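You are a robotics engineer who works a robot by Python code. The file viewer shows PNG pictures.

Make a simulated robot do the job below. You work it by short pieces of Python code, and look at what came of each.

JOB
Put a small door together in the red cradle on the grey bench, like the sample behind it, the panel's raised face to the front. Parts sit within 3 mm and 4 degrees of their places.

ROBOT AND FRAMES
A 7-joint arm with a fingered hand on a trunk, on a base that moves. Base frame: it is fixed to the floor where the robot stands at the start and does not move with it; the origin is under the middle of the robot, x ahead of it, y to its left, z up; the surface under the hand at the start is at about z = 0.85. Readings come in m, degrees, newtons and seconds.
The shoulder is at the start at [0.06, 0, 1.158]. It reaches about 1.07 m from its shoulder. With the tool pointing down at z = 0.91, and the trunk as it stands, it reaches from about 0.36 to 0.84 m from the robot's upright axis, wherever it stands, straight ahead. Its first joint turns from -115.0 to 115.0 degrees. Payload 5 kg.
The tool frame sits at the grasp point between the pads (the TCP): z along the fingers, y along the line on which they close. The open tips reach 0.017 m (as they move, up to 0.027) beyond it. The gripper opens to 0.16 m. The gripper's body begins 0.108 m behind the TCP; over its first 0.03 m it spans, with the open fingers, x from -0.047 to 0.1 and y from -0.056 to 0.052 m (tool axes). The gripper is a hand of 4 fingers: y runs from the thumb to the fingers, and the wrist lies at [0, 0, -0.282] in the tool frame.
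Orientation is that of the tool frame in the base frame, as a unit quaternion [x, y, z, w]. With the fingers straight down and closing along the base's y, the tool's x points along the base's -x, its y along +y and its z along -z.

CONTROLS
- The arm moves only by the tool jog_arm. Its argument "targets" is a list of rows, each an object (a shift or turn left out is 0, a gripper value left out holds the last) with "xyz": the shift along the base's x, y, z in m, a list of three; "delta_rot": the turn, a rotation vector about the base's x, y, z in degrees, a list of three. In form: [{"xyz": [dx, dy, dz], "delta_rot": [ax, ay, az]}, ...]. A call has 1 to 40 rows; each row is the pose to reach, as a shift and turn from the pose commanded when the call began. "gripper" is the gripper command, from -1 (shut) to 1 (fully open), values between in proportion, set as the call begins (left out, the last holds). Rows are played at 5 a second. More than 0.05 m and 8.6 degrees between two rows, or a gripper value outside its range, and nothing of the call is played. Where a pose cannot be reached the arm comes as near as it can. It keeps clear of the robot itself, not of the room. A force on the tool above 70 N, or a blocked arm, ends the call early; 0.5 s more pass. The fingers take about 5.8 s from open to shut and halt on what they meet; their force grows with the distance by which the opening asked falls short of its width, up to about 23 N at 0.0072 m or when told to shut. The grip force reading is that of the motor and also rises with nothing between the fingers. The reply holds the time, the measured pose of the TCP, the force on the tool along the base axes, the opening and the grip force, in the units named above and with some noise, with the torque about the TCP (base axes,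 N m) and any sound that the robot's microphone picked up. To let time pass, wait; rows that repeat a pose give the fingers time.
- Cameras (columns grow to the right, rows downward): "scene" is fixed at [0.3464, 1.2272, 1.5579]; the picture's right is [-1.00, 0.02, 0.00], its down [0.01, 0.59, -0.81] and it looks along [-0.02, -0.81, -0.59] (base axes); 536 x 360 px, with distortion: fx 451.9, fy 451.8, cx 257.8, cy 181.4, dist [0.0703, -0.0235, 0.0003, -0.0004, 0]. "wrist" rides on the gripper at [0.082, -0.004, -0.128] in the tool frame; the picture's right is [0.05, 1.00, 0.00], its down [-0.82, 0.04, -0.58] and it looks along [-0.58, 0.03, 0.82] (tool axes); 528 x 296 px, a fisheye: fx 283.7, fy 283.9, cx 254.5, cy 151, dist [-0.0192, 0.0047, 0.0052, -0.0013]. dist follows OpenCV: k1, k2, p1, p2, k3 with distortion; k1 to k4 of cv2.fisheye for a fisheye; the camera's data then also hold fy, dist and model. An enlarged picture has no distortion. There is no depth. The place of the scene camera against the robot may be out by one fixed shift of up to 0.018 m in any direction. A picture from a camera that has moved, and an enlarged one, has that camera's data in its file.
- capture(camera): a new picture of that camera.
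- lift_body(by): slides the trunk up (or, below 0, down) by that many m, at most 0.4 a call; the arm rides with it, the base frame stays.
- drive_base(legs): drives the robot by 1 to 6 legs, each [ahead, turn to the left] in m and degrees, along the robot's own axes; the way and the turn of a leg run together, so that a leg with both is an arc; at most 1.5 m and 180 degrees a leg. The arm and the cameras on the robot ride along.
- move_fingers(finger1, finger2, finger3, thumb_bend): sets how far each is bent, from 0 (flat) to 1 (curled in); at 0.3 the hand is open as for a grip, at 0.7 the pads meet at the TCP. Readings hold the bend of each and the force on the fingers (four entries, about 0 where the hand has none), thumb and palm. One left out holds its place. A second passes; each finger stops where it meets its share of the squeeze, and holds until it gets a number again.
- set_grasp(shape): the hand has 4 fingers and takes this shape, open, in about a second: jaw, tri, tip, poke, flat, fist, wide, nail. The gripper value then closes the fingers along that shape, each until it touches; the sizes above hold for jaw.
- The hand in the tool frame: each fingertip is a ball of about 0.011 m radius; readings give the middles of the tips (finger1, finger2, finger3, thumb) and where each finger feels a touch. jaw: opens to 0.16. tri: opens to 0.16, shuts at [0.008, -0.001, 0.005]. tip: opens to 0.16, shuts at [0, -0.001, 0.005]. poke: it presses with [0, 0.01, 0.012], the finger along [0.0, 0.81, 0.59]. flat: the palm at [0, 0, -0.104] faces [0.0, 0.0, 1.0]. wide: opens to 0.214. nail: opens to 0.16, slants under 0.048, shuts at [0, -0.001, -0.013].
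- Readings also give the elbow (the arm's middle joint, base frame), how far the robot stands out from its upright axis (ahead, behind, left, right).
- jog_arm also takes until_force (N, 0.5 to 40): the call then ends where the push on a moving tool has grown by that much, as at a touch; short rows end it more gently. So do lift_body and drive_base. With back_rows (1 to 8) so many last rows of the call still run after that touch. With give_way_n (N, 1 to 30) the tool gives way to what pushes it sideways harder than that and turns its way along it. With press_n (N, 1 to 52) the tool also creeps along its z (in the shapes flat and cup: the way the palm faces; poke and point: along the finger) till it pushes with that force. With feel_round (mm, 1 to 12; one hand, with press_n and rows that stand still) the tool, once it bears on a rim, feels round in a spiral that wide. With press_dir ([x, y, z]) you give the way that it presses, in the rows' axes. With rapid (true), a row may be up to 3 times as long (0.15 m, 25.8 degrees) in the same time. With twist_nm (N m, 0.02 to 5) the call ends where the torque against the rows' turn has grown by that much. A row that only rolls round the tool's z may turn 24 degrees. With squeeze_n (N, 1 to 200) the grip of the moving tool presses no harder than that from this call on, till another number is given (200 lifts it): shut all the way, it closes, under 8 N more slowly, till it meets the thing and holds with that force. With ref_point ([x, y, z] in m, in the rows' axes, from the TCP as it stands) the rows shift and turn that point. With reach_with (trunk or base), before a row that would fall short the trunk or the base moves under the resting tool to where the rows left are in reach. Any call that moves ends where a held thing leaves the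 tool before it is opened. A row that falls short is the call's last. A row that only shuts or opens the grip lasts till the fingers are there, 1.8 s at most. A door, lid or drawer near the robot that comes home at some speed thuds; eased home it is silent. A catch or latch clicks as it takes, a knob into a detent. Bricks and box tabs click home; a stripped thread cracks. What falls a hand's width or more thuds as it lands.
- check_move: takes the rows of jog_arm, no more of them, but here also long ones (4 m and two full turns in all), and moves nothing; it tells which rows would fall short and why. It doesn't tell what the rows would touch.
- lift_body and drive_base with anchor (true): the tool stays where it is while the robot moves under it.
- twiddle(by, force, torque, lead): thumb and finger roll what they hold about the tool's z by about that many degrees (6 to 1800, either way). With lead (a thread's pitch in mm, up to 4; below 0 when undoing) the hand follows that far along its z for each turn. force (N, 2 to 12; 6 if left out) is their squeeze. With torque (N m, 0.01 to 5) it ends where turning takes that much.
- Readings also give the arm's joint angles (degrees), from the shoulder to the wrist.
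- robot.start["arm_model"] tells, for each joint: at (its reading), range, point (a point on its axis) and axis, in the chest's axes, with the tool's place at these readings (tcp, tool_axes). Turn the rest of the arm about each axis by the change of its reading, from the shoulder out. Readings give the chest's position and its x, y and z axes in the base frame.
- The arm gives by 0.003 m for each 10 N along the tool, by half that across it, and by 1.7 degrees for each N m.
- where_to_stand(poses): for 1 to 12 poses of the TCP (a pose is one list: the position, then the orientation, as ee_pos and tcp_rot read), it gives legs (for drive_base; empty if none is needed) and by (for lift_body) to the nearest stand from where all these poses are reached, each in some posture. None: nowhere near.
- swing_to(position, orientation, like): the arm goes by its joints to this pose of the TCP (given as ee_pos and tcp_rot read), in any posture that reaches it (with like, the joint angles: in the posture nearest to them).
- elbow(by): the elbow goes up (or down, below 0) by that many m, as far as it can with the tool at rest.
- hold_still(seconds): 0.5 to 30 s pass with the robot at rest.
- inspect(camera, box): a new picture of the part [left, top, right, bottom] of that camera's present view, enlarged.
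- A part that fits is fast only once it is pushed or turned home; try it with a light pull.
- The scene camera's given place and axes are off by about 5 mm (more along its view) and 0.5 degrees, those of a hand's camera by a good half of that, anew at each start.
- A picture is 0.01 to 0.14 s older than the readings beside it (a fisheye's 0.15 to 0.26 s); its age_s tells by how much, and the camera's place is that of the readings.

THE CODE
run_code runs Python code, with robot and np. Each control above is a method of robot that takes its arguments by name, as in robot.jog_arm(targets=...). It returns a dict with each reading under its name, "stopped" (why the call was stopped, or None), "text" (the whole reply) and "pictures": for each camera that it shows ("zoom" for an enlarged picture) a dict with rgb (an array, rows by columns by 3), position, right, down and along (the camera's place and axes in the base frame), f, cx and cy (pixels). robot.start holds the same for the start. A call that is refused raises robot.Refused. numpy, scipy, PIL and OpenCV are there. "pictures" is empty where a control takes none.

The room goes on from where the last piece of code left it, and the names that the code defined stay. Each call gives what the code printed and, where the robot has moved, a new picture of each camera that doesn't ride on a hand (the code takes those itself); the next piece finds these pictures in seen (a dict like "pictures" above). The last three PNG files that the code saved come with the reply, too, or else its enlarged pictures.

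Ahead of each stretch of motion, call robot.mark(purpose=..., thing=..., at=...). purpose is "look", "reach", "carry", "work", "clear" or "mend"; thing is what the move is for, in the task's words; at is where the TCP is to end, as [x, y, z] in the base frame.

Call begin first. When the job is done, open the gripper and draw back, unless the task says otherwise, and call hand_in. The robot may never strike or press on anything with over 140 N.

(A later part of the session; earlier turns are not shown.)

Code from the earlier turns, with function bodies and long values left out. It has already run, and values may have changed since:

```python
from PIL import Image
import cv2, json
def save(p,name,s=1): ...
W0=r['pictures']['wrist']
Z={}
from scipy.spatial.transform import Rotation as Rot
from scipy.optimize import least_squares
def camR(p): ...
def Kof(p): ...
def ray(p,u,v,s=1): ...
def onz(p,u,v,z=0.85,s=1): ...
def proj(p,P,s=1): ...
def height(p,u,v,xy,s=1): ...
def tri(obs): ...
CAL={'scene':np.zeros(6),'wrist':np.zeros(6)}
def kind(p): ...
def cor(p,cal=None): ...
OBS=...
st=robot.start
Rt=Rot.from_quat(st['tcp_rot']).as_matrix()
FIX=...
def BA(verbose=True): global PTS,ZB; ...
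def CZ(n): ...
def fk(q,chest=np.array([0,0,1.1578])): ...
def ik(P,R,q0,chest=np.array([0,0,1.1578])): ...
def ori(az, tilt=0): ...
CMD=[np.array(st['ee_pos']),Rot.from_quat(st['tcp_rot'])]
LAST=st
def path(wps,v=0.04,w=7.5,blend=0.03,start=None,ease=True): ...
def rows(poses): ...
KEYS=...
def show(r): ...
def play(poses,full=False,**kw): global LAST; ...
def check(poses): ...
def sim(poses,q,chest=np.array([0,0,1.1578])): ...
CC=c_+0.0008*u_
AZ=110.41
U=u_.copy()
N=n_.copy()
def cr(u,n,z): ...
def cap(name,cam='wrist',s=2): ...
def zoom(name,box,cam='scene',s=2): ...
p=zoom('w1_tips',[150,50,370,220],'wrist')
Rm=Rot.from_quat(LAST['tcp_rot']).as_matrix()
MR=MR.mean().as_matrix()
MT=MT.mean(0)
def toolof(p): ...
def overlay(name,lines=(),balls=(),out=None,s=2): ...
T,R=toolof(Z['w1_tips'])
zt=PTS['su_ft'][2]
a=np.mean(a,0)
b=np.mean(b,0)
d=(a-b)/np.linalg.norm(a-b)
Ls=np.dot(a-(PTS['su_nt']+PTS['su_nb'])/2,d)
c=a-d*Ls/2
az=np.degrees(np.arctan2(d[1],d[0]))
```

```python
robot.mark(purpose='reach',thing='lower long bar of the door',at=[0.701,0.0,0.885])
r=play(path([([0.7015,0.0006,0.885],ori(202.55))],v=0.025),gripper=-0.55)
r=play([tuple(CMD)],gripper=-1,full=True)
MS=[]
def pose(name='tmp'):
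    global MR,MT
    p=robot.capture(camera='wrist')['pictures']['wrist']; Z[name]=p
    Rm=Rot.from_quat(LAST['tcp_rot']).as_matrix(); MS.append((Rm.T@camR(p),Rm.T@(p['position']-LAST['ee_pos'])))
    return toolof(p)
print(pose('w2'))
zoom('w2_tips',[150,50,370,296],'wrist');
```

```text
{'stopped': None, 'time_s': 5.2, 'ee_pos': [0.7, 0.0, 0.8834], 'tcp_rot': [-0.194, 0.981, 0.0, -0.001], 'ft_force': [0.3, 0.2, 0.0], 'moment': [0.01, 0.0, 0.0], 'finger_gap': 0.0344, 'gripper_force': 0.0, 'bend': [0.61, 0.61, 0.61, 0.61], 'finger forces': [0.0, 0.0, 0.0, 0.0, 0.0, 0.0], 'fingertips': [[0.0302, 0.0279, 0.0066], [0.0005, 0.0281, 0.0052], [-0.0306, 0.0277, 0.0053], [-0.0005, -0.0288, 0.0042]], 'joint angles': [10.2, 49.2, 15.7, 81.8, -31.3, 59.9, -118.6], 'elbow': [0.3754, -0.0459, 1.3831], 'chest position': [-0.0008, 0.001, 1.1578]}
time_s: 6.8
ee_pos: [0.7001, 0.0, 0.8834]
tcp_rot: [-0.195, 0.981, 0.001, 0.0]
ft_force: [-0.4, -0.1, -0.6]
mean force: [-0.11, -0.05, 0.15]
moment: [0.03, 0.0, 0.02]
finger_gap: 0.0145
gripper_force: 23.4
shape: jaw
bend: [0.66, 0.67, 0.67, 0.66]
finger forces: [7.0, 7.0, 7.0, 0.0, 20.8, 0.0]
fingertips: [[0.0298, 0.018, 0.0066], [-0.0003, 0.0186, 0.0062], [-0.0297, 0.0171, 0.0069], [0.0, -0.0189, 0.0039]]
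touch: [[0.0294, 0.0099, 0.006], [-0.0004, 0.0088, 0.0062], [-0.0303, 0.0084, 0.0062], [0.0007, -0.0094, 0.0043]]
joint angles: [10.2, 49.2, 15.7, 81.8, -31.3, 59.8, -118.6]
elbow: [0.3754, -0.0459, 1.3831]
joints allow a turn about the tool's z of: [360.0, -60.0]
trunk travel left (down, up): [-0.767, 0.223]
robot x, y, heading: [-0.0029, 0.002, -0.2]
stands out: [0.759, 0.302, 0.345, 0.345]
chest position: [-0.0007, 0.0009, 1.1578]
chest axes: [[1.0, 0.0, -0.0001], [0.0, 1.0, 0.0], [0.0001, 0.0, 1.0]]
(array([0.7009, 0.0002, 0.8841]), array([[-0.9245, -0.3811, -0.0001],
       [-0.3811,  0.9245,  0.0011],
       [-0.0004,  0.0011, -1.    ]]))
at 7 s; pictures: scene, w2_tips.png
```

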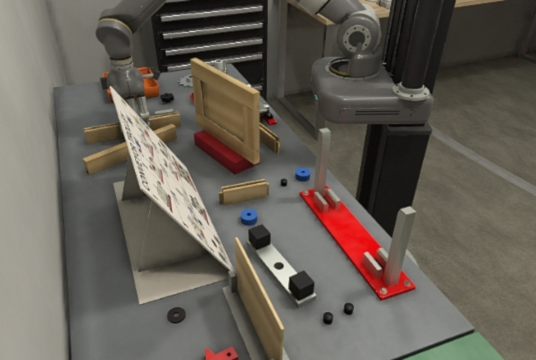

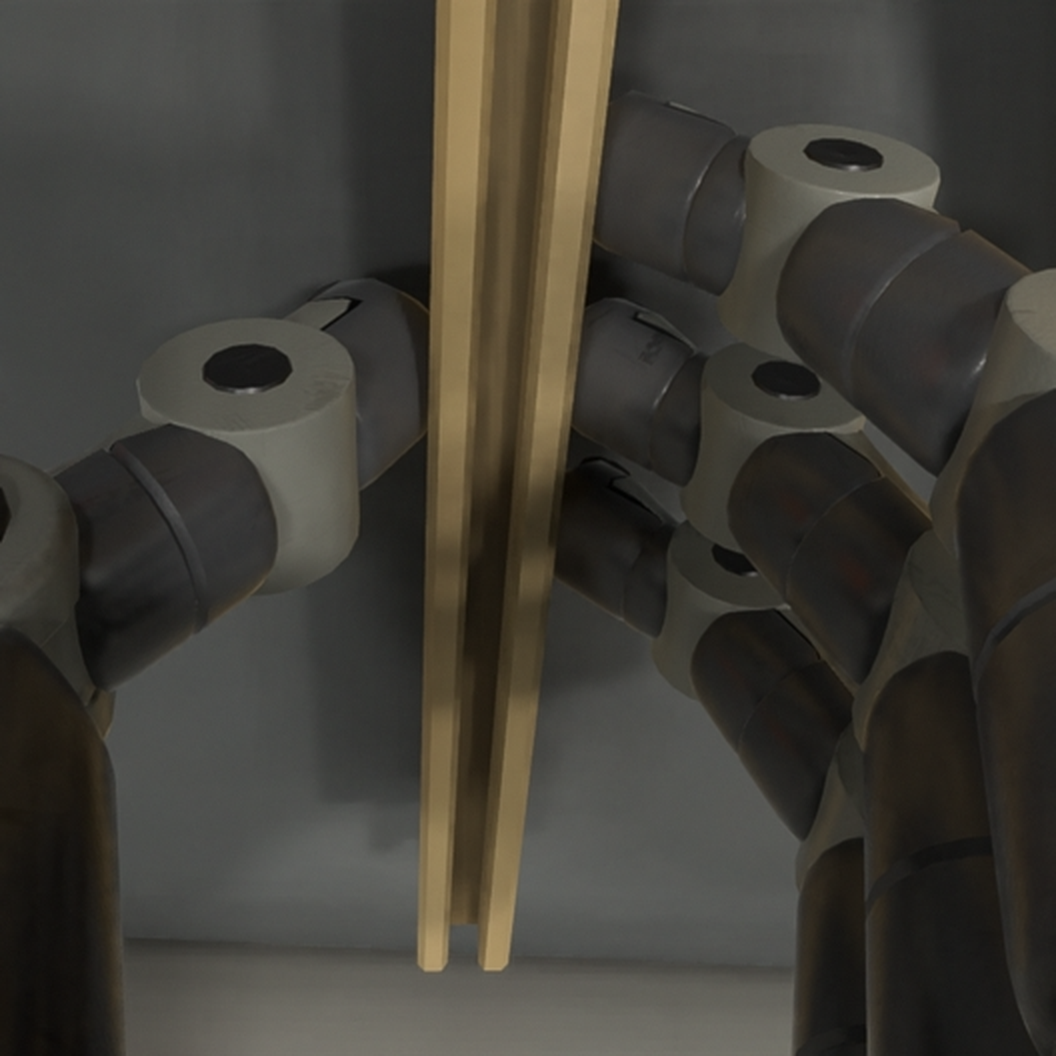

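```python
DN=['cx','cy','yaw','zp','uj0','uj1','nj0','nj1','hj','up0','up1','np','hp']
DM=dict(zip(DN,[.122,.472,np.radians(110.4),.8606,.0855,.136,.01,.022,.024,.141,.161,.01,.183]))
CO=[('z_crL',453,429,'up0,np,0'),('z_crL',524,513,'up1,np,0'),('z_crL',627,480,'up1,-np,0'),('z_crL',373,423,'uj1,nj1,0'),('z_crL',434,404,'uj1,nj0,0'),('z_crL',214,222,'uj0,nj1,0'),('z_crL',369,175,'uj0,-nj0,0'),('z_crL',394,324,'uj1,nj1,hj'),('z_crL',232,123,'uj0,nj1,hj'),('z_crL',447,58,'uj0,-nj1,hj'),
('z_crLt',553,232,'up1,np,hp'),('z_crLt',667,199,'up1,-np,hp'),
('z_crR',529,371,'-up0,-np,0'),('z_crR',518,563,'-uj0,nj1,0'),('z_crR',571,550,'-uj0,nj0,0'),('z_crR',660,526,'-uj0,-nj0,0'),('z_crR',713,513,'-uj0,-nj1,0'),('z_crR',403,415,'-uj1,nj1,0'),('z_crR',541,382,'-uj1,-nj0,0'),('z_crR',528,469,'-uj0,nj1,hj'),('z_crR',725,419,'-uj0,-nj1,hj'),('z_crR',411,326,'-uj1,nj1,hj'),('z_crR',602,280,'-uj1,-nj1,hj'),
('z_crRt',467,172,'-up1,np,hp'),('z_crRt',560,153,'-up1,-np,hp')]
def mpt(D,e):
    u,n,z=eval(e,{},D); c,s=np.cos(D['yaw']),np.sin(D['yaw']); return np.array([D['cx']+u*c+n*s,D['cy']+u*s-n*c,D['zp']+z])
def BA(verbose=True):
    global ZB,PTS,DM,CC,AZ,U,N,ZP
    names=list(OBS); X0=[tri([ray(cor(Z[n]),u,v,2) for n,u,v in OBS[k][0]])[0] for k in names]; nd=len(DN)
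    def res(x):
        cal={'scene':x[:6],'wrist':x[6:12]}; zb=x[12]; D=dict(zip(DN,x[13:13+nd])); P=x[13+nd:].reshape(-1,3); r=[]; C={}
        def one(n,u,v,X,m=0.0004):
            if n not in C: C[n]=cor(Z[n],cal)
            sig=max(1.5,m*2*C[n]['f']/np.linalg.norm(X-C[n]['position'])); return list((proj(C[n],X,2)[0]-[u,v])/sig)
        for k,X in zip(names,P):
            for n,u,v in OBS[k][0]: r+=one(n,u,v,X)
            if OBS[k][1] is not None: r.append((X[2]-zb-OBS[k][1])/0.0007)
        for n,u,v,X,sg in FIX: r+=list((proj(cor(Z[n],cal),X,2)[0]-[u,v])/sg)
        r+=list(x[:3]/0.012)+list(x[3:6]/np.radians(.5))+list(x[6:9]/0.0025)+list(x[9:12]/np.radians(.3))+[(zb-.85)/.005,(D['zp']-zb-.01)/.001]
        for n,u,v,e in CO: r+=one(n,u,v,mpt(D,e),0.0003)
        return np.array(r)
    s=least_squares(res,np.r_[CAL['scene'],CAL['wrist'],ZB,[DM[k] for k in DN],np.ravel(X0)],x_scale=1e-3,loss='soft_l1',max_nfev=25)
    CAL['scene']=s.x[:6];CAL['wrist']=s.x[6:12];ZB=s.x[12];DM=dict(zip(DN,map(float,s.x[13:13+nd])));PTS=dict(zip(names,s.x[13+nd:].reshape(-1,3)))
    CC=np.array([DM['cx'],DM['cy'],DM['zp']]); AZ=np.degrees(DM['yaw']); U=np.array([np.cos(DM['yaw']),np.sin(DM['yaw']),0]); N=np.array([U[1],-U[0],0]); ZP=DM['zp']
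    sd=np.sqrt(np.diag(np.linalg.inv(s.jac.T@s.jac)))
    print('cost',s.cost,'n',len(s.fun),'max',np.abs(s.fun).max(),np.abs(s.fun).argmax()); print(CAL,ZB); print('sd',sd[:17]); print({k:round(v,4) for k,v in DM.items()},AZ)
    return s
BA()
ps=path([([0.70,0.0,1.06],ori(202.5)),([0.62,0.06,1.175],ori(192)),([0.30,0.33,1.175],ori(135)),(cr(0,0,1.135),ori(AZ)),(cr(0,0,1.10),ori(AZ))],v=0.04); print(len(ps)); check(ps)
robot.mark(purpose='carry',thing='lower long bar of the door',at=[float(x) for x in cr(0,0,0.894)])
r=play(ps)
print(pose('w3')); save(Z['w3'],'w3.png',2)
zoom('w3_tips',[150,50,370,296],'wrist'); zoom('z3',[250,60,460,200]);
```

```text
cost 11.66589437507806 n 133 max 2.1882707879251106 118
{'scene': array([ 0.0044,  0.0072,  0.0077,  0.0052, -0.0034, -0.0016]), 'wrist': array([-0.0004, -0.0022,  0.0006, -0.0034, -0.0018, -0.0016])} 0.8534484599559706
sd [0.0028 0.0024 0.004  0.0023 0.0023 0.002  0.0006 0.0005 0.0009 0.0021 0.0033 0.0024 0.0016 0.0015 0.0028 0.0036 0.0019]
{'cx': 0.1249, 'cy': 0.4727, 'yaw': 1.9262, 'zp': 0.8635, 'uj0': 0.0851, 'uj1': 0.1351, 'nj0': 0.01, 'nj1': 0.0219, 'hj': 0.0238, 'up0': 0.1406, 'up1': 0.1607, 'np': 0.01, 'hp': 0.1815} 110.36554883342781
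27
every row is in reach
fingertips at the last pose, as now bent (base frame): [[0.131, 0.507, 1.094], [0.142, 0.479, 1.094], [0.151, 0.451, 1.093], [0.107, 0.466, 1.095]]
{'stopped': 'stopped in row 7: the held thing left the tool; the commanded pose is now the measured one', 'time_s': 8.7, 'ee_pos': [0.6797, 0.0143, 1.0857], 'tcp_rot': [-0.175, 0.985, 0.001, -0.001], 'ft_force': [-0.2, 0.7, 0.1], 'moment': [0.01, -0.03, -0.02], 'finger_gap': 0.0, 'gripper_force': 8.5, 'bend': [0.71, 0.7, 0.72, 0.7], 'finger forces': [0.0, 0.0, 0.0, 0.0, 0.1, 0.0], 'fingertips': [[0.0297, 0.006, 0.0057], [0.0004, 0.0107, 0.0072], [-0.0292, 0.0057, 0.0056], [-0.0004, -0.0089, 0.003]], 'joint angles': [10.2, 32.8, 17.2, 78.4, -33.7, 83.4, -126.5], 'elbow': [0.2999, -0.0314, 1.4626], 'chest position': [-0.0011, 0.0011, 1.1578]}
(array([0.6788, 0.0121, 1.0858]), array([[-0.9386, -0.345 , -0.0001],
       [-0.345 ,  0.9386,  0.0012],
       [-0.0003,  0.0012, -1.    ]]))
at 9 s; pictures: scene, w3.png, w3_tips.png, z3.png
```

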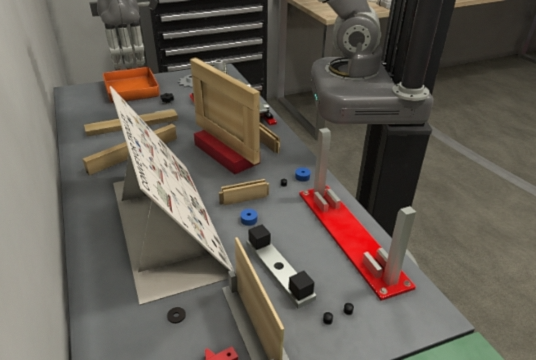

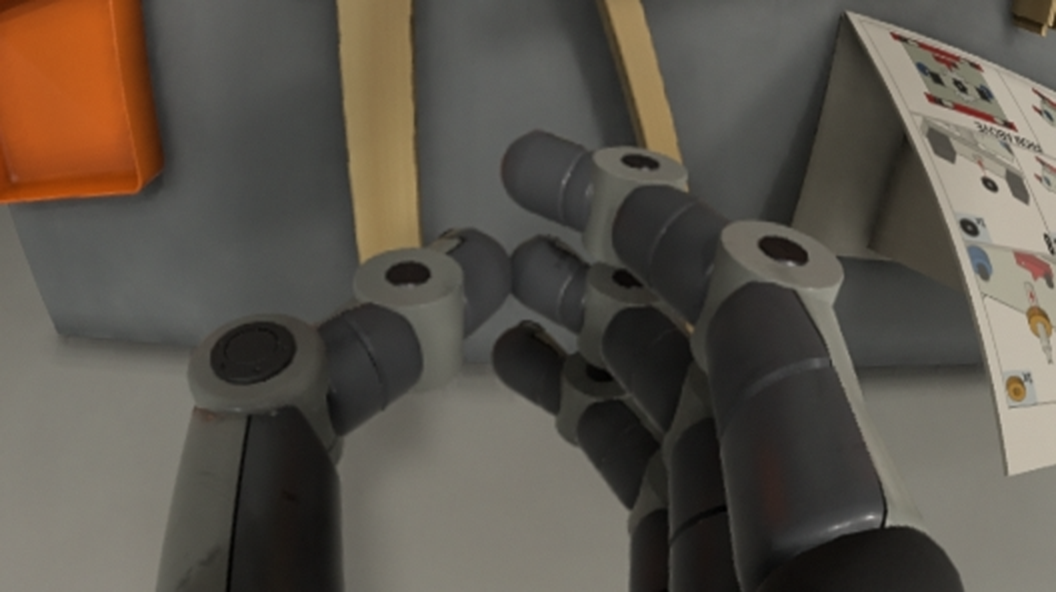

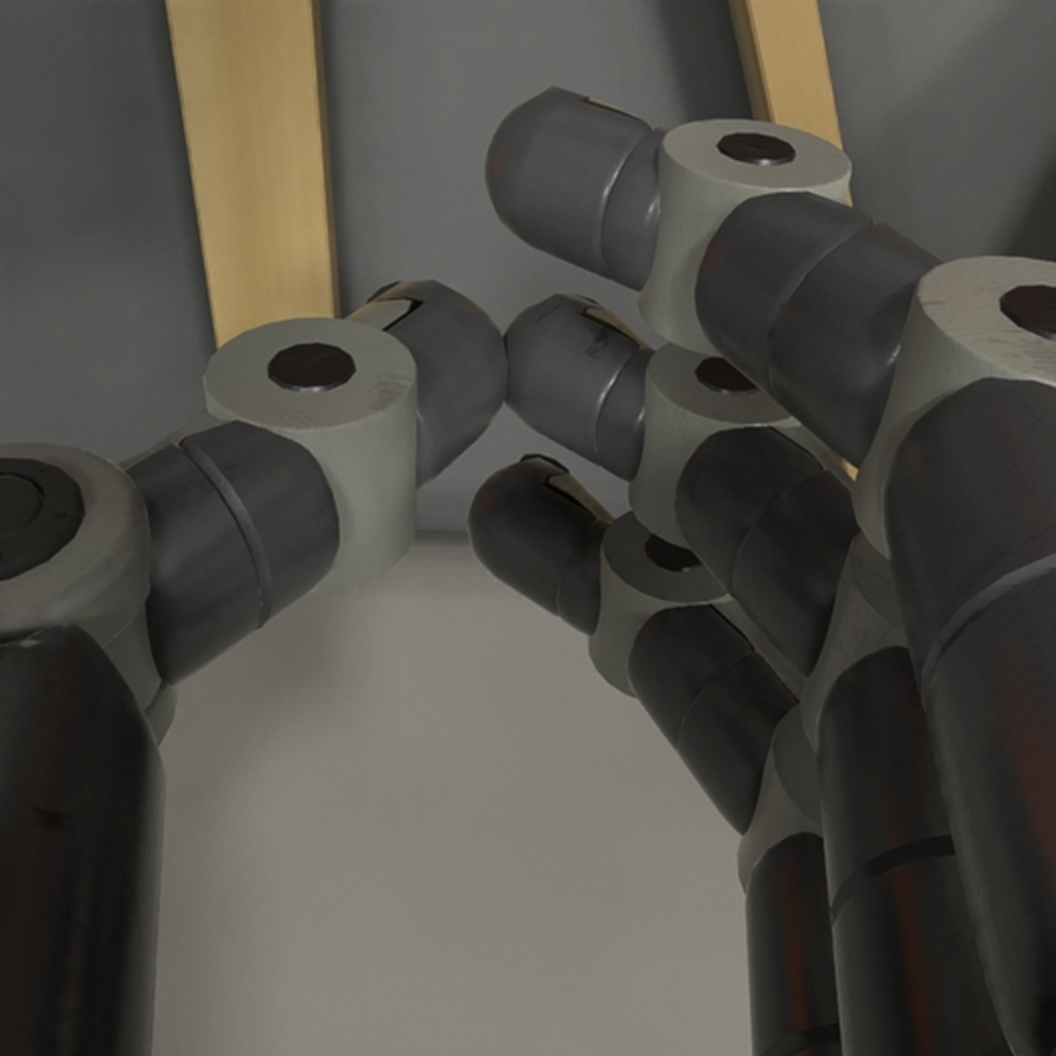

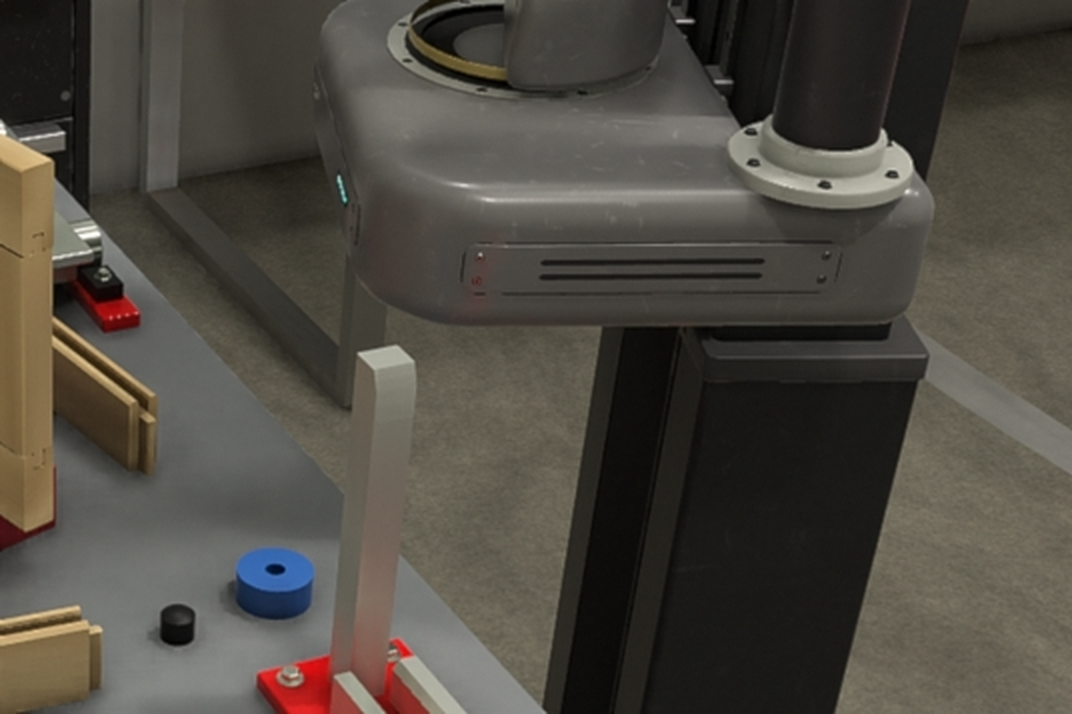

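```python
print(r['text'])
zoom('z_st3a',[70,95,160,155]); zoom('z_st3b',[125,85,215,145]); zoom('w3_bar',[120,0,260,140],'wrist');
```

```text
time_s: 8.7
ee_pos: [0.6797, 0.0143, 1.0857]
tcp_rot: [-0.175, 0.985, 0.001, -0.001]
ft_force: [-0.2, 0.7, 0.1]
moment: [0.01, -0.03, -0.02]
finger_gap: 0.0
gripper_force: 8.5
shape: jaw
bend: [0.71, 0.7, 0.72, 0.7]
finger forces: [0.0, 0.0, 0.0, 0.0, 0.1, 0.0]
fingertips: [[0.0297, 0.006, 0.0057], [0.0004, 0.0107, 0.0072], [-0.0292, 0.0057, 0.0056], [-0.0004, -0.0089, 0.003]]
joint angles: [10.2, 32.8, 17.2, 78.4, -33.7, 83.4, -126.5]
elbow: [0.2999, -0.0314, 1.4626]
joints allow a turn about the tool's z of: [360.0, -50.0]
trunk travel left (down, up): [-0.767, 0.223]
robot x, y, heading: [-0.0029, 0.002, -0.2]
stands out: [0.736, 0.302, 0.345, 0.345]
chest position: [-0.0011, 0.0011, 1.1578]
chest axes: [[1.0, 0.0, 0.0003], [0.0, 1.0, -0.0002], [-0.0003, 0.0002, 1.0]]
heard: thud
stopped in row 7: the held thing left the tool; the commanded pose is now the measured one
at 9 s; pictures: z_st3a.png, z_st3b.png, w3_bar.png
```

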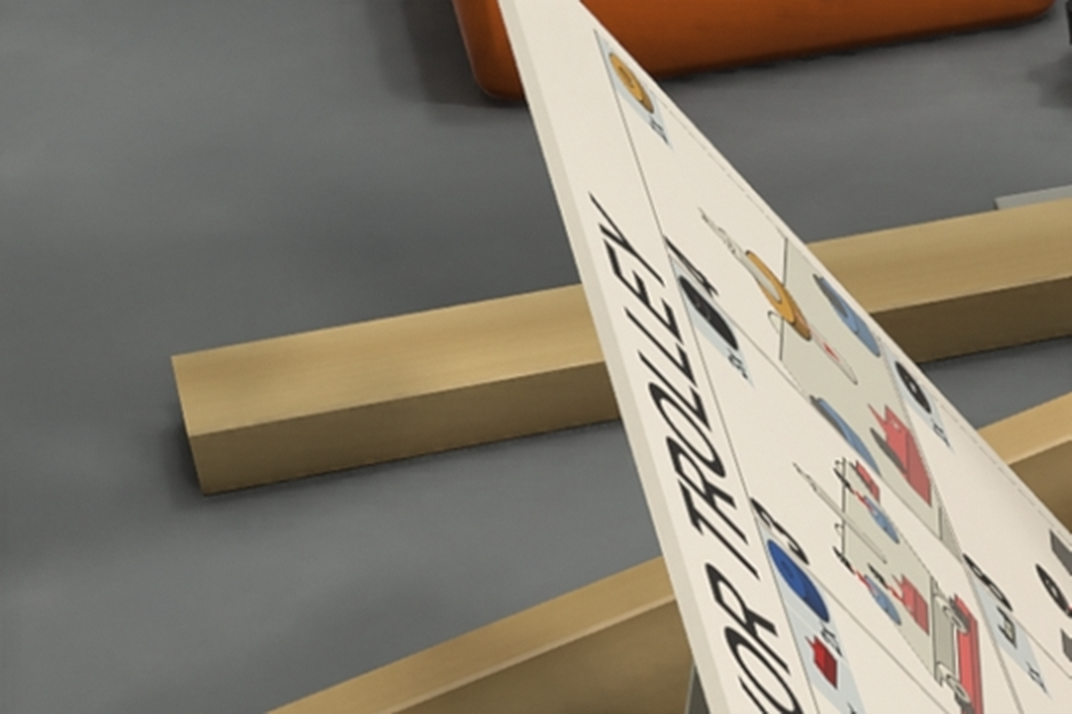

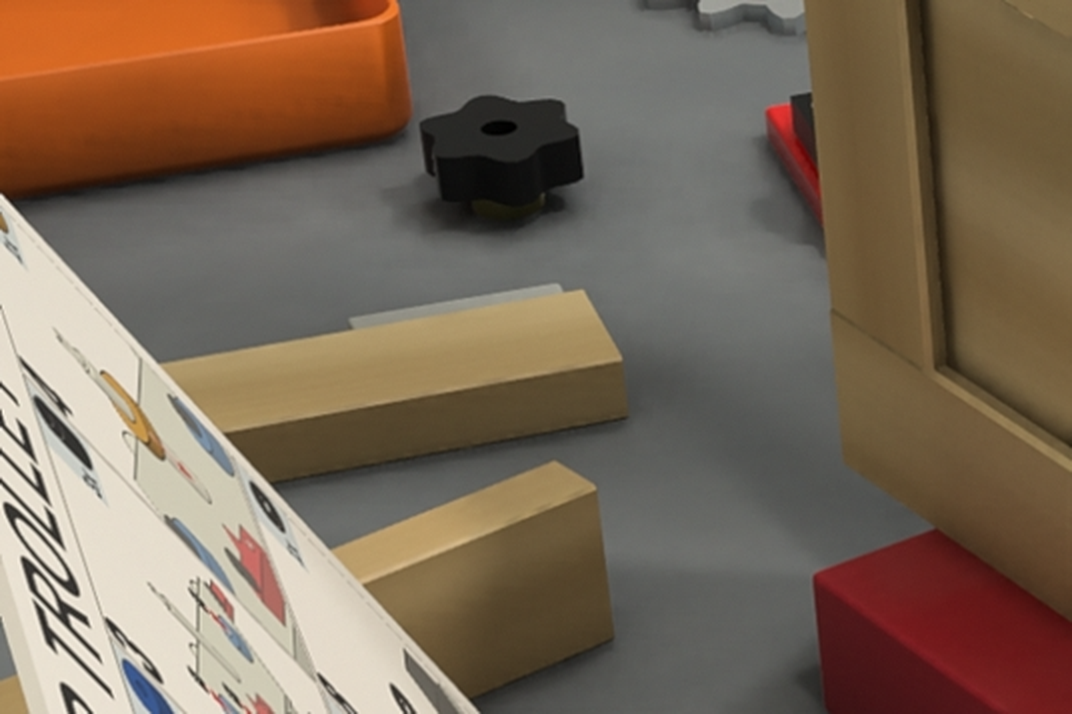

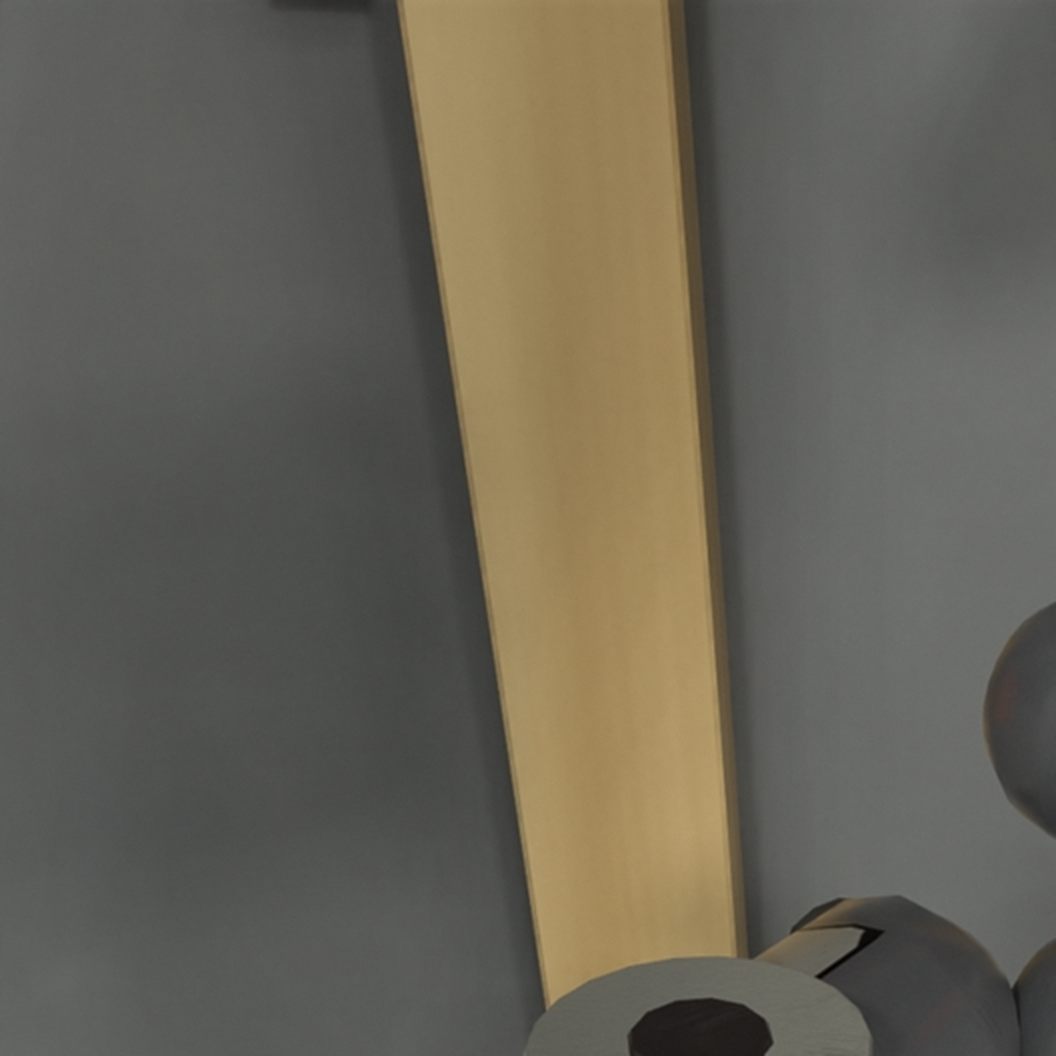

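```python
import time
zt=ZB+0.019
a=onz(CZ('z_st3a'),204,494,ZB,2); b=onz(CZ('z_st3b'),627,417,ZB,2); print(a,b,np.linalg.norm(a-b),np.degrees(np.arctan2(*(a-b)[1::-1])),height(CZ('z_st3a'),190,436,a,2),height(CZ('z_st3b'),622,360,b,2))
print(onz(CZ('z_st3a'),171,356,zt,2),onz(CZ('z_st3b'),583,290,zt,2))
d=(a-b)/np.linalg.norm(a-b); nn=np.array([-d[1],d[0],0])
for u,v in [(403,2),(549,1000),(669,2),(737,955)]:
    x=onz(CZ('w3_bar'),u,v,zt,2); print(x,np.dot(x-b,d),np.dot(x-b,nn))
def intool(name,u,v,x,s=2):
    p=CZ(name); T,R=toolof(Z[name]); o,d=ray(p,u,v,s); o=R.T@(o-T); d=R.T@d; return o+d*(x-o[0])/d[0]
print('bend .56: DIP f1',intool('w1',758,179,.0425),'PIP',intool('w1',883,276,.0435),'thumb DIP',intool('w1',301,275,.014),'PIP',intool('w1',161,368,.015))
print('bend .7: DIP f1',intool('w3',639,161,.0425),'PIP',intool('w3',783,250,.0435),'thumb DIP',intool('w3',406,272,.014),'PIP',intool('w3',252,352,.015))
Z['w0']=W0
print('bend .3: DIP f1',intool('w0',1091,256,.0425,2.5),'PIP',intool('w0',1150,364,.0435,2.5),'thumb DIP',intool('w0',211,338,.014,2.5),'PIP',intool('w0',195,462,.015,2.5))
zoom('z_h3',[85,15,175,75]); zoom('w3_f',[235,55,335,155],'wrist')
import os; print(os.cpu_count())
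```

```text
[0.8414 0.0169 0.8534] [ 0.5815 -0.0854  0.8534] 0.27929698423502536 21.4928643942587 [0.8412 0.0168 0.8703] [ 0.5811 -0.0855  0.8707]
[ 0.8568 -0.0217  0.8724] [ 0.5965 -0.1239  0.8724]
[ 0.6536 -0.1068  0.8724] 0.059266265829210144 -0.04629878206472081
[ 0.8325 -0.0364  0.8724] 0.2515557373923515 -0.04637194948358252
[ 0.6363 -0.0665  0.8724] 0.05797509460677263 -0.00244254435281424
[ 0.8042 -0.0004  0.8724] 0.23838916646705618 -0.002471780439979546
bend .56: DIP f1 [ 0.0425  0.0534 -0.0161] PIP [ 0.0435  0.0623 -0.0559] thumb DIP [ 0.014  -0.0483 -0.0196] PIP [ 0.015  -0.0677 -0.0554]
bend .7: DIP f1 [ 0.0425  0.0262 -0.0131] PIP [ 0.0435  0.0438 -0.0502] thumb DIP [ 0.014  -0.0236 -0.0167] PIP [ 0.015  -0.0495 -0.0485]
bend .3: DIP f1 [ 0.0425  0.0828 -0.0217] PIP [ 0.0435  0.0687 -0.0599] thumb DIP [ 0.014  -0.0858 -0.0194] PIP [ 0.015  -0.0687 -0.056 ]
2
at 9 s; pictures: z_h3.png, w3_f.png
```

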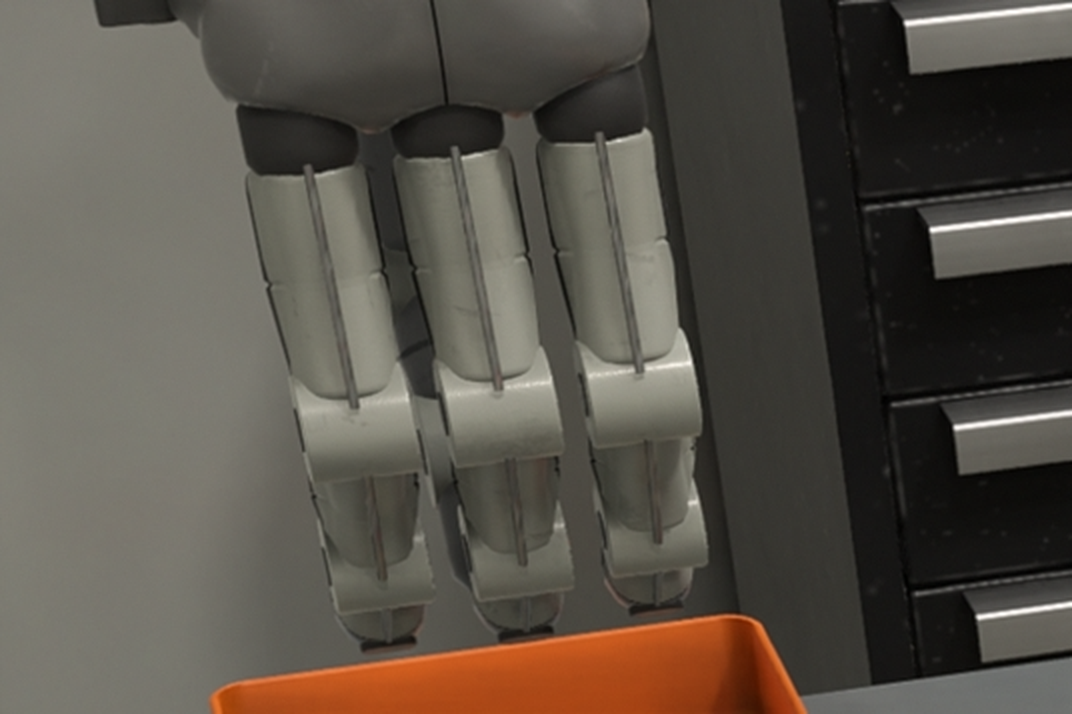

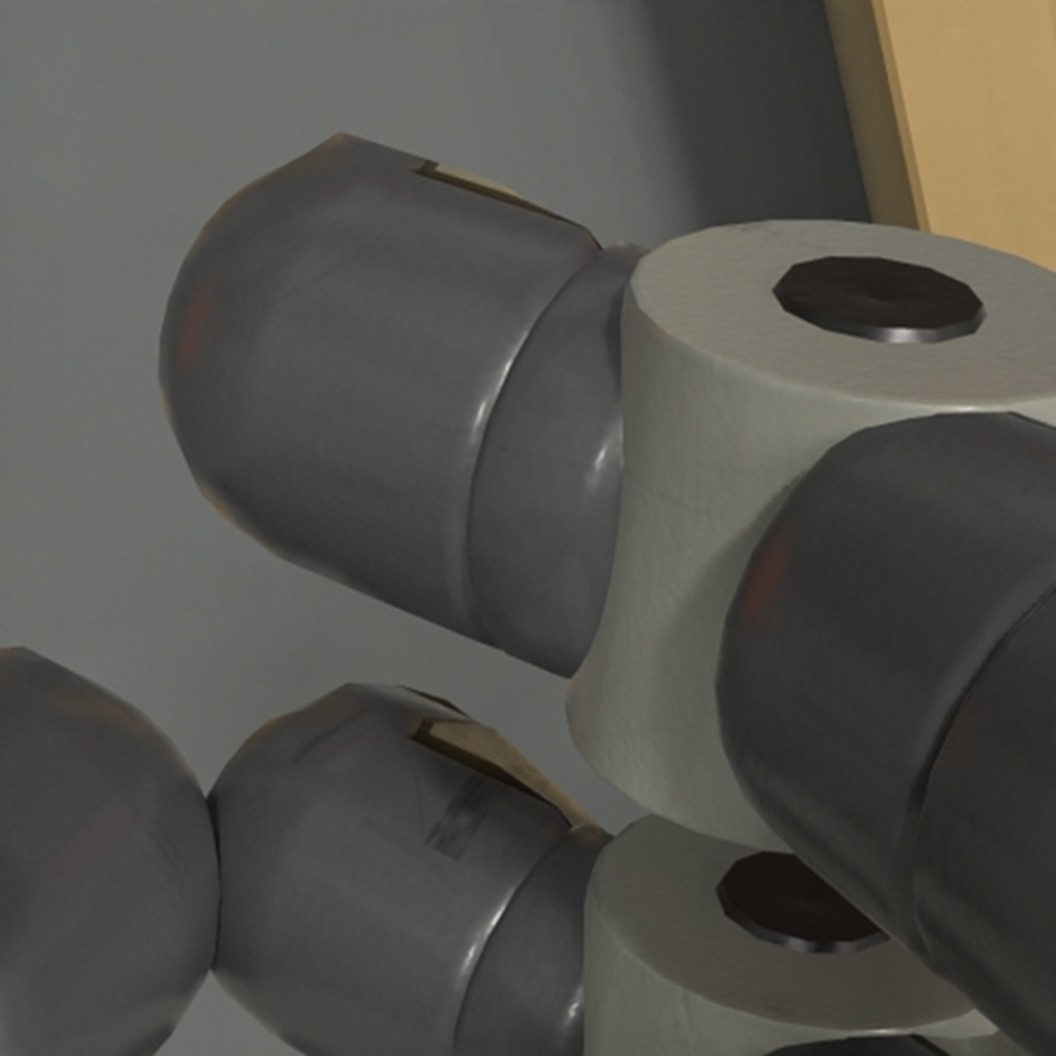

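```python
Wd,Th=0.045,0.019
POLY=np.array([[-.001,0],[0,.001],[0,.018],[-.001,.019],[-.0435,.019],[-.045,.0175],[-.045,.0141],[-.0437,.0128],[-.035,.0128],[-.035,.0062],[-.0437,.0062],[-.045,.0049],[-.045,.0015],[-.0435,0]])
COM=np.array([-.021,.0095]); PV=POLY-COM
def rot2(v,ph): # clockwise by ph
    c,s=np.cos(ph),np.sin(ph); return np.stack([v[...,0]*c+v[...,1]*s,-v[...,0]*s+v[...,1]*c],-1)
def sim2(ballf,T,mut,muf,ph0,rb=0.012,dt=4e-4):
    n=len(mut); m=.13; I=m*(Wd**2+Th**2)/12; ph=np.full(n,ph0); x=rot2(COM-POLY[0],ph); v=np.zeros((n,2)); om=np.zeros(n)
    tv=[0,1,2,3,4,13]; st_=np.zeros((n,len(tv))); sb=np.zeros((n,2)); k=2500.; c=6.; Fm=np.zeros(n); H=[]
    groups=[[3,4,5,6],[10,11,12,13]]
    for it in range(int(T/dt)):
        t=it*dt; B=ballf(t); Bv=(ballf(t+dt)-B)/dt
        r=rot2(PV[tv][None],ph[:,None]); pv=v[:,None]+om[:,None,None]*np.stack([r[...,1],-r[...,0]],-1); pen=-(x[:,None,1]+r[...,1])
        fn=np.where(pen>0,np.maximum(0,4*k*pen-3*c*pv[...,1]),0); st_=np.clip(st_-2*k*pv[...,0]*dt,-mut[:,None]*fn,mut[:,None]*fn); ft=np.clip(st_-c*pv[...,0],-mut[:,None]*fn,mut[:,None]*fn)
        F=np.stack([ft.sum(1),fn.sum(1)-m*9.81],-1); M=(r[...,1]*ft-r[...,0]*fn).sum(1)
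        b=rot2(B-x,-ph)
        for gi,g in enumerate(groups):
            A=PV[g]; E=PV[(np.array(g)+1)%14]-A; tt=np.clip(((b[:,None]-A)*E).sum(-1)/(E*E).sum(-1),0,1); Cp=A+tt[...,None]*E; dd=np.linalg.norm(Cp-b[:,None],axis=-1); j=dd.argmin(1); ii=np.arange(n)
            rr=rot2(Cp[ii,j],ph); d_=dd[ii,j]; nr=(x+rr-B)/d_[:,None]; tg=np.stack([-nr[:,1],nr[:,0]],-1); rv=v+om[:,None]*np.stack([rr[:,1],-rr[:,0]],-1)-Bv
            f=np.where(d_<rb,np.maximum(0,k*(rb-d_)-c*(rv*nr).sum(1)),0); vt=(rv*tg).sum(1); sb[:,gi]=np.clip(sb[:,gi]-k*vt*dt,-muf*f,muf*f); f2=np.clip(sb[:,gi]-c*vt,-muf*f,muf*f)
            Fb=f[:,None]*nr+f2[:,None]*tg; F+=Fb; M+=rr[:,1]*Fb[:,0]-rr[:,0]*Fb[:,1]; Fm=np.maximum(Fm,f)
        v+=F/m*dt; om+=M/I*dt; x+=v*dt; ph=ph+om*dt
        if it%500==0: H.append(np.degrees(ph))
    return np.degrees(ph),x,Fm,np.array(H)
import itertools
ph0=np.radians(33); b0=rot2(np.array([-.0569,.0128])-POLY[0],ph0); R0=np.linalg.norm(b0); a0=np.arctan2(b0[1],-b0[0]); print(b0,R0,np.degrees(a0))
tr=list(itertools.product([0.002,0.005,0.008],[0.001,0.0025,0.004],[85,92]))
sc=list(itertools.product([.3,.4,.6,1.0],[.7,1.,1.5],[-.001,0,.001]))
A_=np.array([t+s for t in tr for s in sc])
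def ballf(t):
    f=np.clip((t-.4)/2.0,0,1); a=a0+(np.radians(A_[:,2])-a0)*f; R_=R0-A_[:,1]*f
    return np.stack([-R_*np.cos(a)+A_[:,0]*np.minimum(1,f*1.6)+0.0005*min(1,t/.05),R_*np.sin(a)+A_[:,5]*f],-1)
t0=time.time(); ph,x,Fm,H=sim2(ballf,2.9,A_[:,3],A_[:,4],ph0); print(time.time()-t0)
for i,t in enumerate(tr):
    s_=slice(i*len(sc),(i+1)*len(sc)); ok=(ph[s_]>70)&(ph[s_]<108); print(t,ok.reshape(4,9).sum(1),'ph',np.percentile(ph[s_][ok],[0,50,100]).round(0) if ok.any() else '','F',Fm[s_].max().round(1),'x',x[s_][ok][:,0].max().round(4) if ok.any() else '')
```

```text
[-0.0399  0.0412] 0.0573467523056014 45.89726423448921
5.465391397476196
(0.002, 0.001, 85) [3 9 9 9] ph [79. 84. 90.] F 3.3 x 0.0114
(0.002, 0.001, 92) [3 9 9 9] ph [87. 90. 91.] F 3.9 x 0.0114
(0.002, 0.0025, 85) [3 9 9 9] ph [80. 84. 84.] F 6.3 x 0.0084
(0.002, 0.0025, 92) [3 9 9 9] ph [89. 91. 91.] F 7.3 x 0.0112
(0.002, 0.004, 85) [3 9 9 9] ph [75. 84. 84.] F 9.5 x 0.0105
(0.002, 0.004, 92) [3 9 9 9] ph [87. 91. 91.] F 10.5 x 0.012
(0.005, 0.001, 85) [3 9 9 9] ph [84. 88. 90.] F 4.2 x 0.0117
(0.005, 0.001, 92) [3 9 9 9] ph [90. 95. 96.] F 5.6 x 0.0127
(0.005, 0.0025, 85) [3 9 9 9] ph [81. 88. 88.] F 6.6 x 0.0112
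(0.005, 0.0025, 92) [3 9 9 9] ph [91. 95. 95.] F 8.2 x 0.013
(0.005, 0.004, 85) [3 9 9 9] ph [75. 87. 88.] F 9.9 x 0.0135
(0.005, 0.004, 92) [3 9 9 9] ph [87. 94. 94.] F 11.1 x 0.0148
(0.008, 0.001, 85) [3 9 9 9] ph [85. 90. 91.] F 5.7 x 0.0127
(0.008, 0.001, 92) [3 9 9 9] ph [90. 98. 99.] F 7.0 x 0.0147
(0.008, 0.0025, 85) [3 9 9 9] ph [81. 90. 91.] F 7.7 x 0.0141
(0.008, 0.0025, 92) [3 9 9 9] ph [92. 98. 99.] F 9.7 x 0.0156
(0.008, 0.004, 85) [3 9 9 9] ph [75. 90. 91.] F 10.7 x 0.0165
(0.008, 0.004, 92) [3 9 9 9] ph [88. 97. 98.] F 12.5 x 0.0177
at 9 s; pictures: none, as the robot has not moved
```

```python
def pose(name='tmp'):
    p=robot.capture(camera='wrist')['pictures']['wrist']; Z[name]=p
    Rm=Rot.from_quat(LAST['tcp_rot']).as_matrix()
    if not LAST['stopped']: MS.append((Rm.T@camR(p),Rm.T@(p['position']-LAST['ee_pos'])))
    return toolof(p)
MS=MS[:1]
az=21.5; d=np.array([np.cos(np.radians(az)),np.sin(np.radians(az)),0]); nn=np.array([-d[1],d[0],0])
def roll(deg): return Rot.from_rotvec(-d*np.radians(deg))
robot.mark(purpose='mend',thing='lower long bar of the door',at=[0.7206,-0.0564,0.875])
ps=path([([0.7206,-0.0564,0.95],roll(-11)*ori(180+az)),([0.7206,-0.0564,0.905],roll(-11)*ori(180+az))],v=0.03)
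r=play(ps,gripper=-1+2*0.054/0.16)
print(pose('w4')); save(Z['w4'],'w4.png',2)
zoom('w4_all',[140,20,390,270],'wrist');
```

```text
{'stopped': None, 'time_s': 11.1, 'ee_pos': [0.72, -0.0561, 0.905], 'tcp_rot': [-0.186, 0.978, 0.096, -0.018], 'ft_force': [-0.5, 0.4, 1.0], 'moment': [-0.02, 0.03, -0.01], 'finger_gap': 0.0538, 'gripper_force': 0.0, 'bend': [0.56, 0.56, 0.57, 0.56], 'finger forces': [0.1, 0.0, 0.1, 0.0, 0.0, 0.0], 'fingertips': [[0.0304, 0.038, 0.0061], [0.0002, 0.0378, 0.0068], [-0.0305, 0.0374, 0.0057], [-0.0006, -0.0396, 0.0038]], 'joint angles': [19.5, 55.0, 18.7, 68.5, -27.2, 75.1, -137.3], 'elbow': [0.3816, -0.0995, 1.3489], 'chest position': [-0.0007, 0.0009, 1.1578]}
(array([ 0.7208, -0.0562,  0.9053]), array([[-0.9309, -0.3585, -0.0697],
       [-0.3652,  0.9133,  0.1803],
       [-0.001 ,  0.1933, -0.9811]]))
at 11 s; pictures: scene, w4.png, w4_all.png
```

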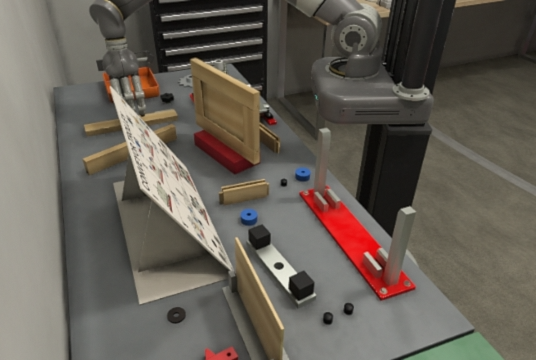

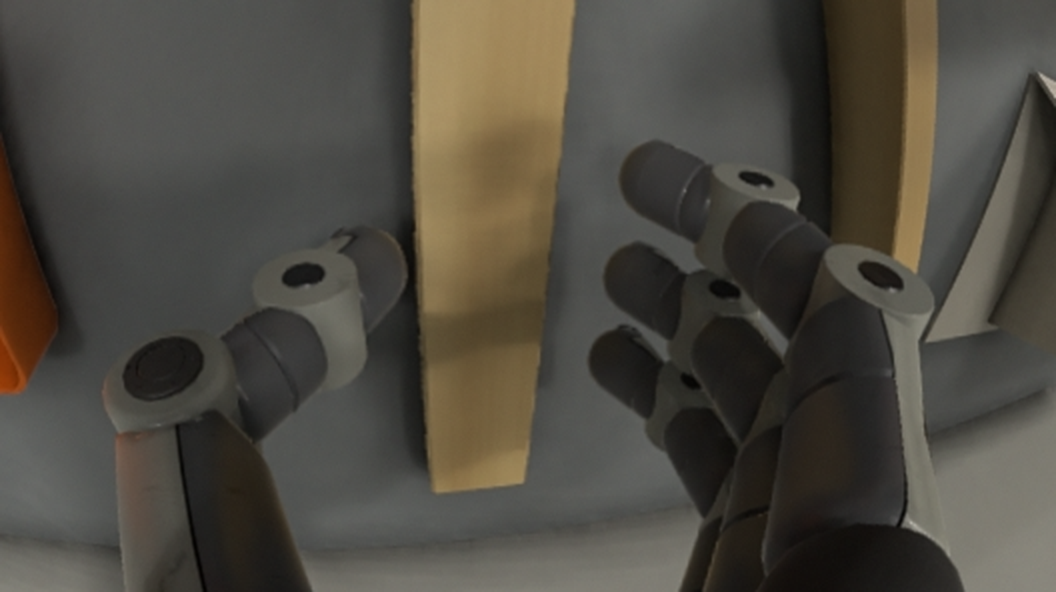

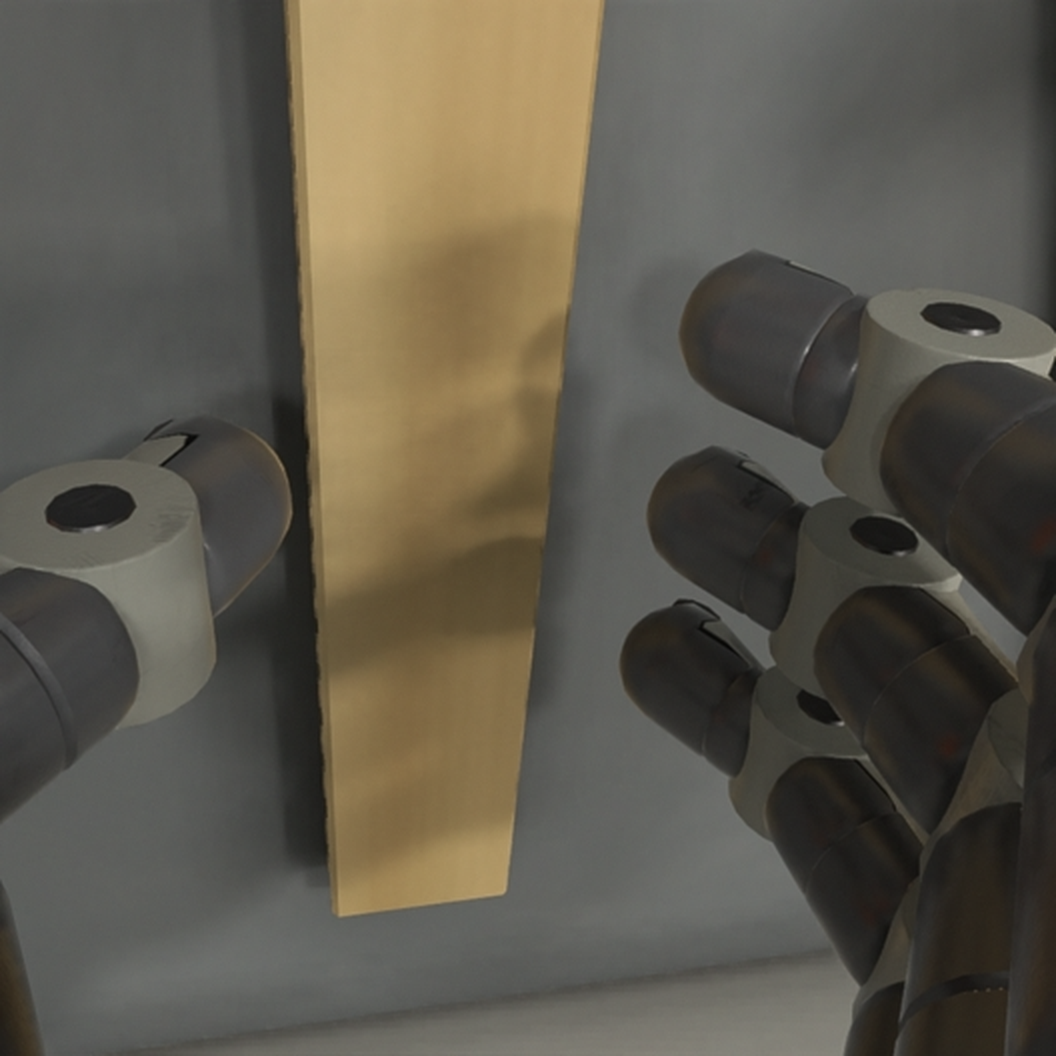

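```python
OBS['fl1']=([('w4_all',339,917),('z_st3a',171,356)],0.019)
OBS['fl2']=([('w4_all',503,895),('z_st3a',190,436)],0.019)
BA(); print(PTS['fl1'],PTS['fl2'])
zt=(PTS['fl1'][2]+PTS['fl2'][2])/2; T,R=toolof(Z['w4_all'])
for nm,pts in (('w4_all',[(299,2),(339,917),(598,2),(503,895),(604,2),(288,2)]),('w3_bar',[(403,2),(549,1000),(669,2),(737,955)])):
  for u,v in pts:
    x=onz(CZ(nm),u,v,zt,2); print(nm,np.dot(x-T,d).round(4),np.dot(x-T,nn).round(4))
for t in ([0,-.039,.004],[0,.0375,.006]): x=R@np.array(t); print('tip',x@nn,x[2])
```

```text
cost 15.700662367964732 n 143 max 2.2886481456648653 128
{'scene': array([ 0.0055,  0.0064,  0.0072,  0.0042, -0.0043, -0.0019]), 'wrist': array([-0.0004, -0.0021,  0.0007, -0.0025, -0.0017, -0.0024])} 0.851551331569384
sd [0.0028 0.0024 0.0039 0.0023 0.0023 0.002  0.0006 0.0005 0.0008 0.0021 0.0032 0.0024 0.0013 0.0015 0.0027 0.0036 0.0017]
{'cx': 0.124, 'cy': 0.4709, 'yaw': 1.9277, 'zp': 0.8616, 'uj0': 0.0852, 'uj1': 0.1354, 'nj0': 0.01, 'nj1': 0.022, 'hj': 0.0239, 'up0': 0.1409, 'up1': 0.161, 'np': 0.01, 'hp': 0.1821} 110.44879492795381
[ 0.8582 -0.024   0.8703] [0.8424 0.0156 0.8697]
w4_all -0.064 -0.0203
w4_all 0.1395 -0.0203
w4_all -0.0652 0.0218
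w4_all 0.1395 0.022
w4_all -0.0653 0.0227
w4_all -0.064 -0.0218
w3_bar -0.081 -0.0233
w3_bar 0.1126 -0.0232
w3_bar -0.0823 0.0209
w3_bar 0.0993 0.021
tip -0.03749171735395656 -0.011461658300174477
tip 0.037952563959335314 0.001360296862898864
at 11 s; pictures: none, as the robot has not moved
```

```python
P=CMD[0]-0.0012*nn
ps=[(np.r_[P[:2],z],CMD[1]) for z in [0.895,0.885,0.880,0.878,0.8765,0.875,0.874,0.873,0.872,0.871,0.870,0.869]]
r=play(ps,until_force=2,full=True)
print(pose('w5')); zoom('w5_all',[140,20,390,270],'wrist');
```

```text
time_s: 13.3
ee_pos: [0.723, -0.0579, 0.8761]
tcp_rot: [-0.186, 0.978, 0.095, -0.018]
ft_force: [-0.3, 0.3, 0.1]
moment: [0.02, -0.03, 0.01]
finger_gap: 0.0538
gripper_force: 0.1
shape: jaw
bend: [0.56, 0.56, 0.57, 0.56]
finger forces: [0.0, 0.1, 0.0, 0.1, 0.3, 0.1]
fingertips: [[0.0304, 0.038, 0.0061], [0.0002, 0.0378, 0.0068], [-0.0305, 0.0374, 0.0057], [-0.0006, -0.0396, 0.0038]]
touch: [-, -, -, [0.0001, -0.0445, 0.0183]]
joint angles: [19.4, 57.4, 18.6, 68.3, -26.9, 72.4, -136.5]
elbow: [0.3887, -0.1036, 1.3352]
joints allow a turn about the tool's z of: [360.0, -40.0]
trunk travel left (down, up): [-0.767, 0.223]
robot x, y, heading: [-0.0029, 0.002, -0.2]
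stands out: [0.804, 0.302, 0.345, 0.345]
chest position: [-0.0007, 0.0009, 1.1578]
chest axes: [[1.0, 0.0, -0.0001], [0.0, 1.0, 0.0], [0.0001, 0.0, 1.0]]
stopped in row 6: the force on the tool changed by as much as was asked; the commanded pose now lies on the row's line, as far along as the tool got
(array([ 0.7218, -0.0591,  0.8767]), array([[-0.9304, -0.3599, -0.0693],
       [-0.3665,  0.9129,  0.1799],
       [-0.0015,  0.1928, -0.9812]]))
at 13 s; pictures: scene, w5_all.png
```

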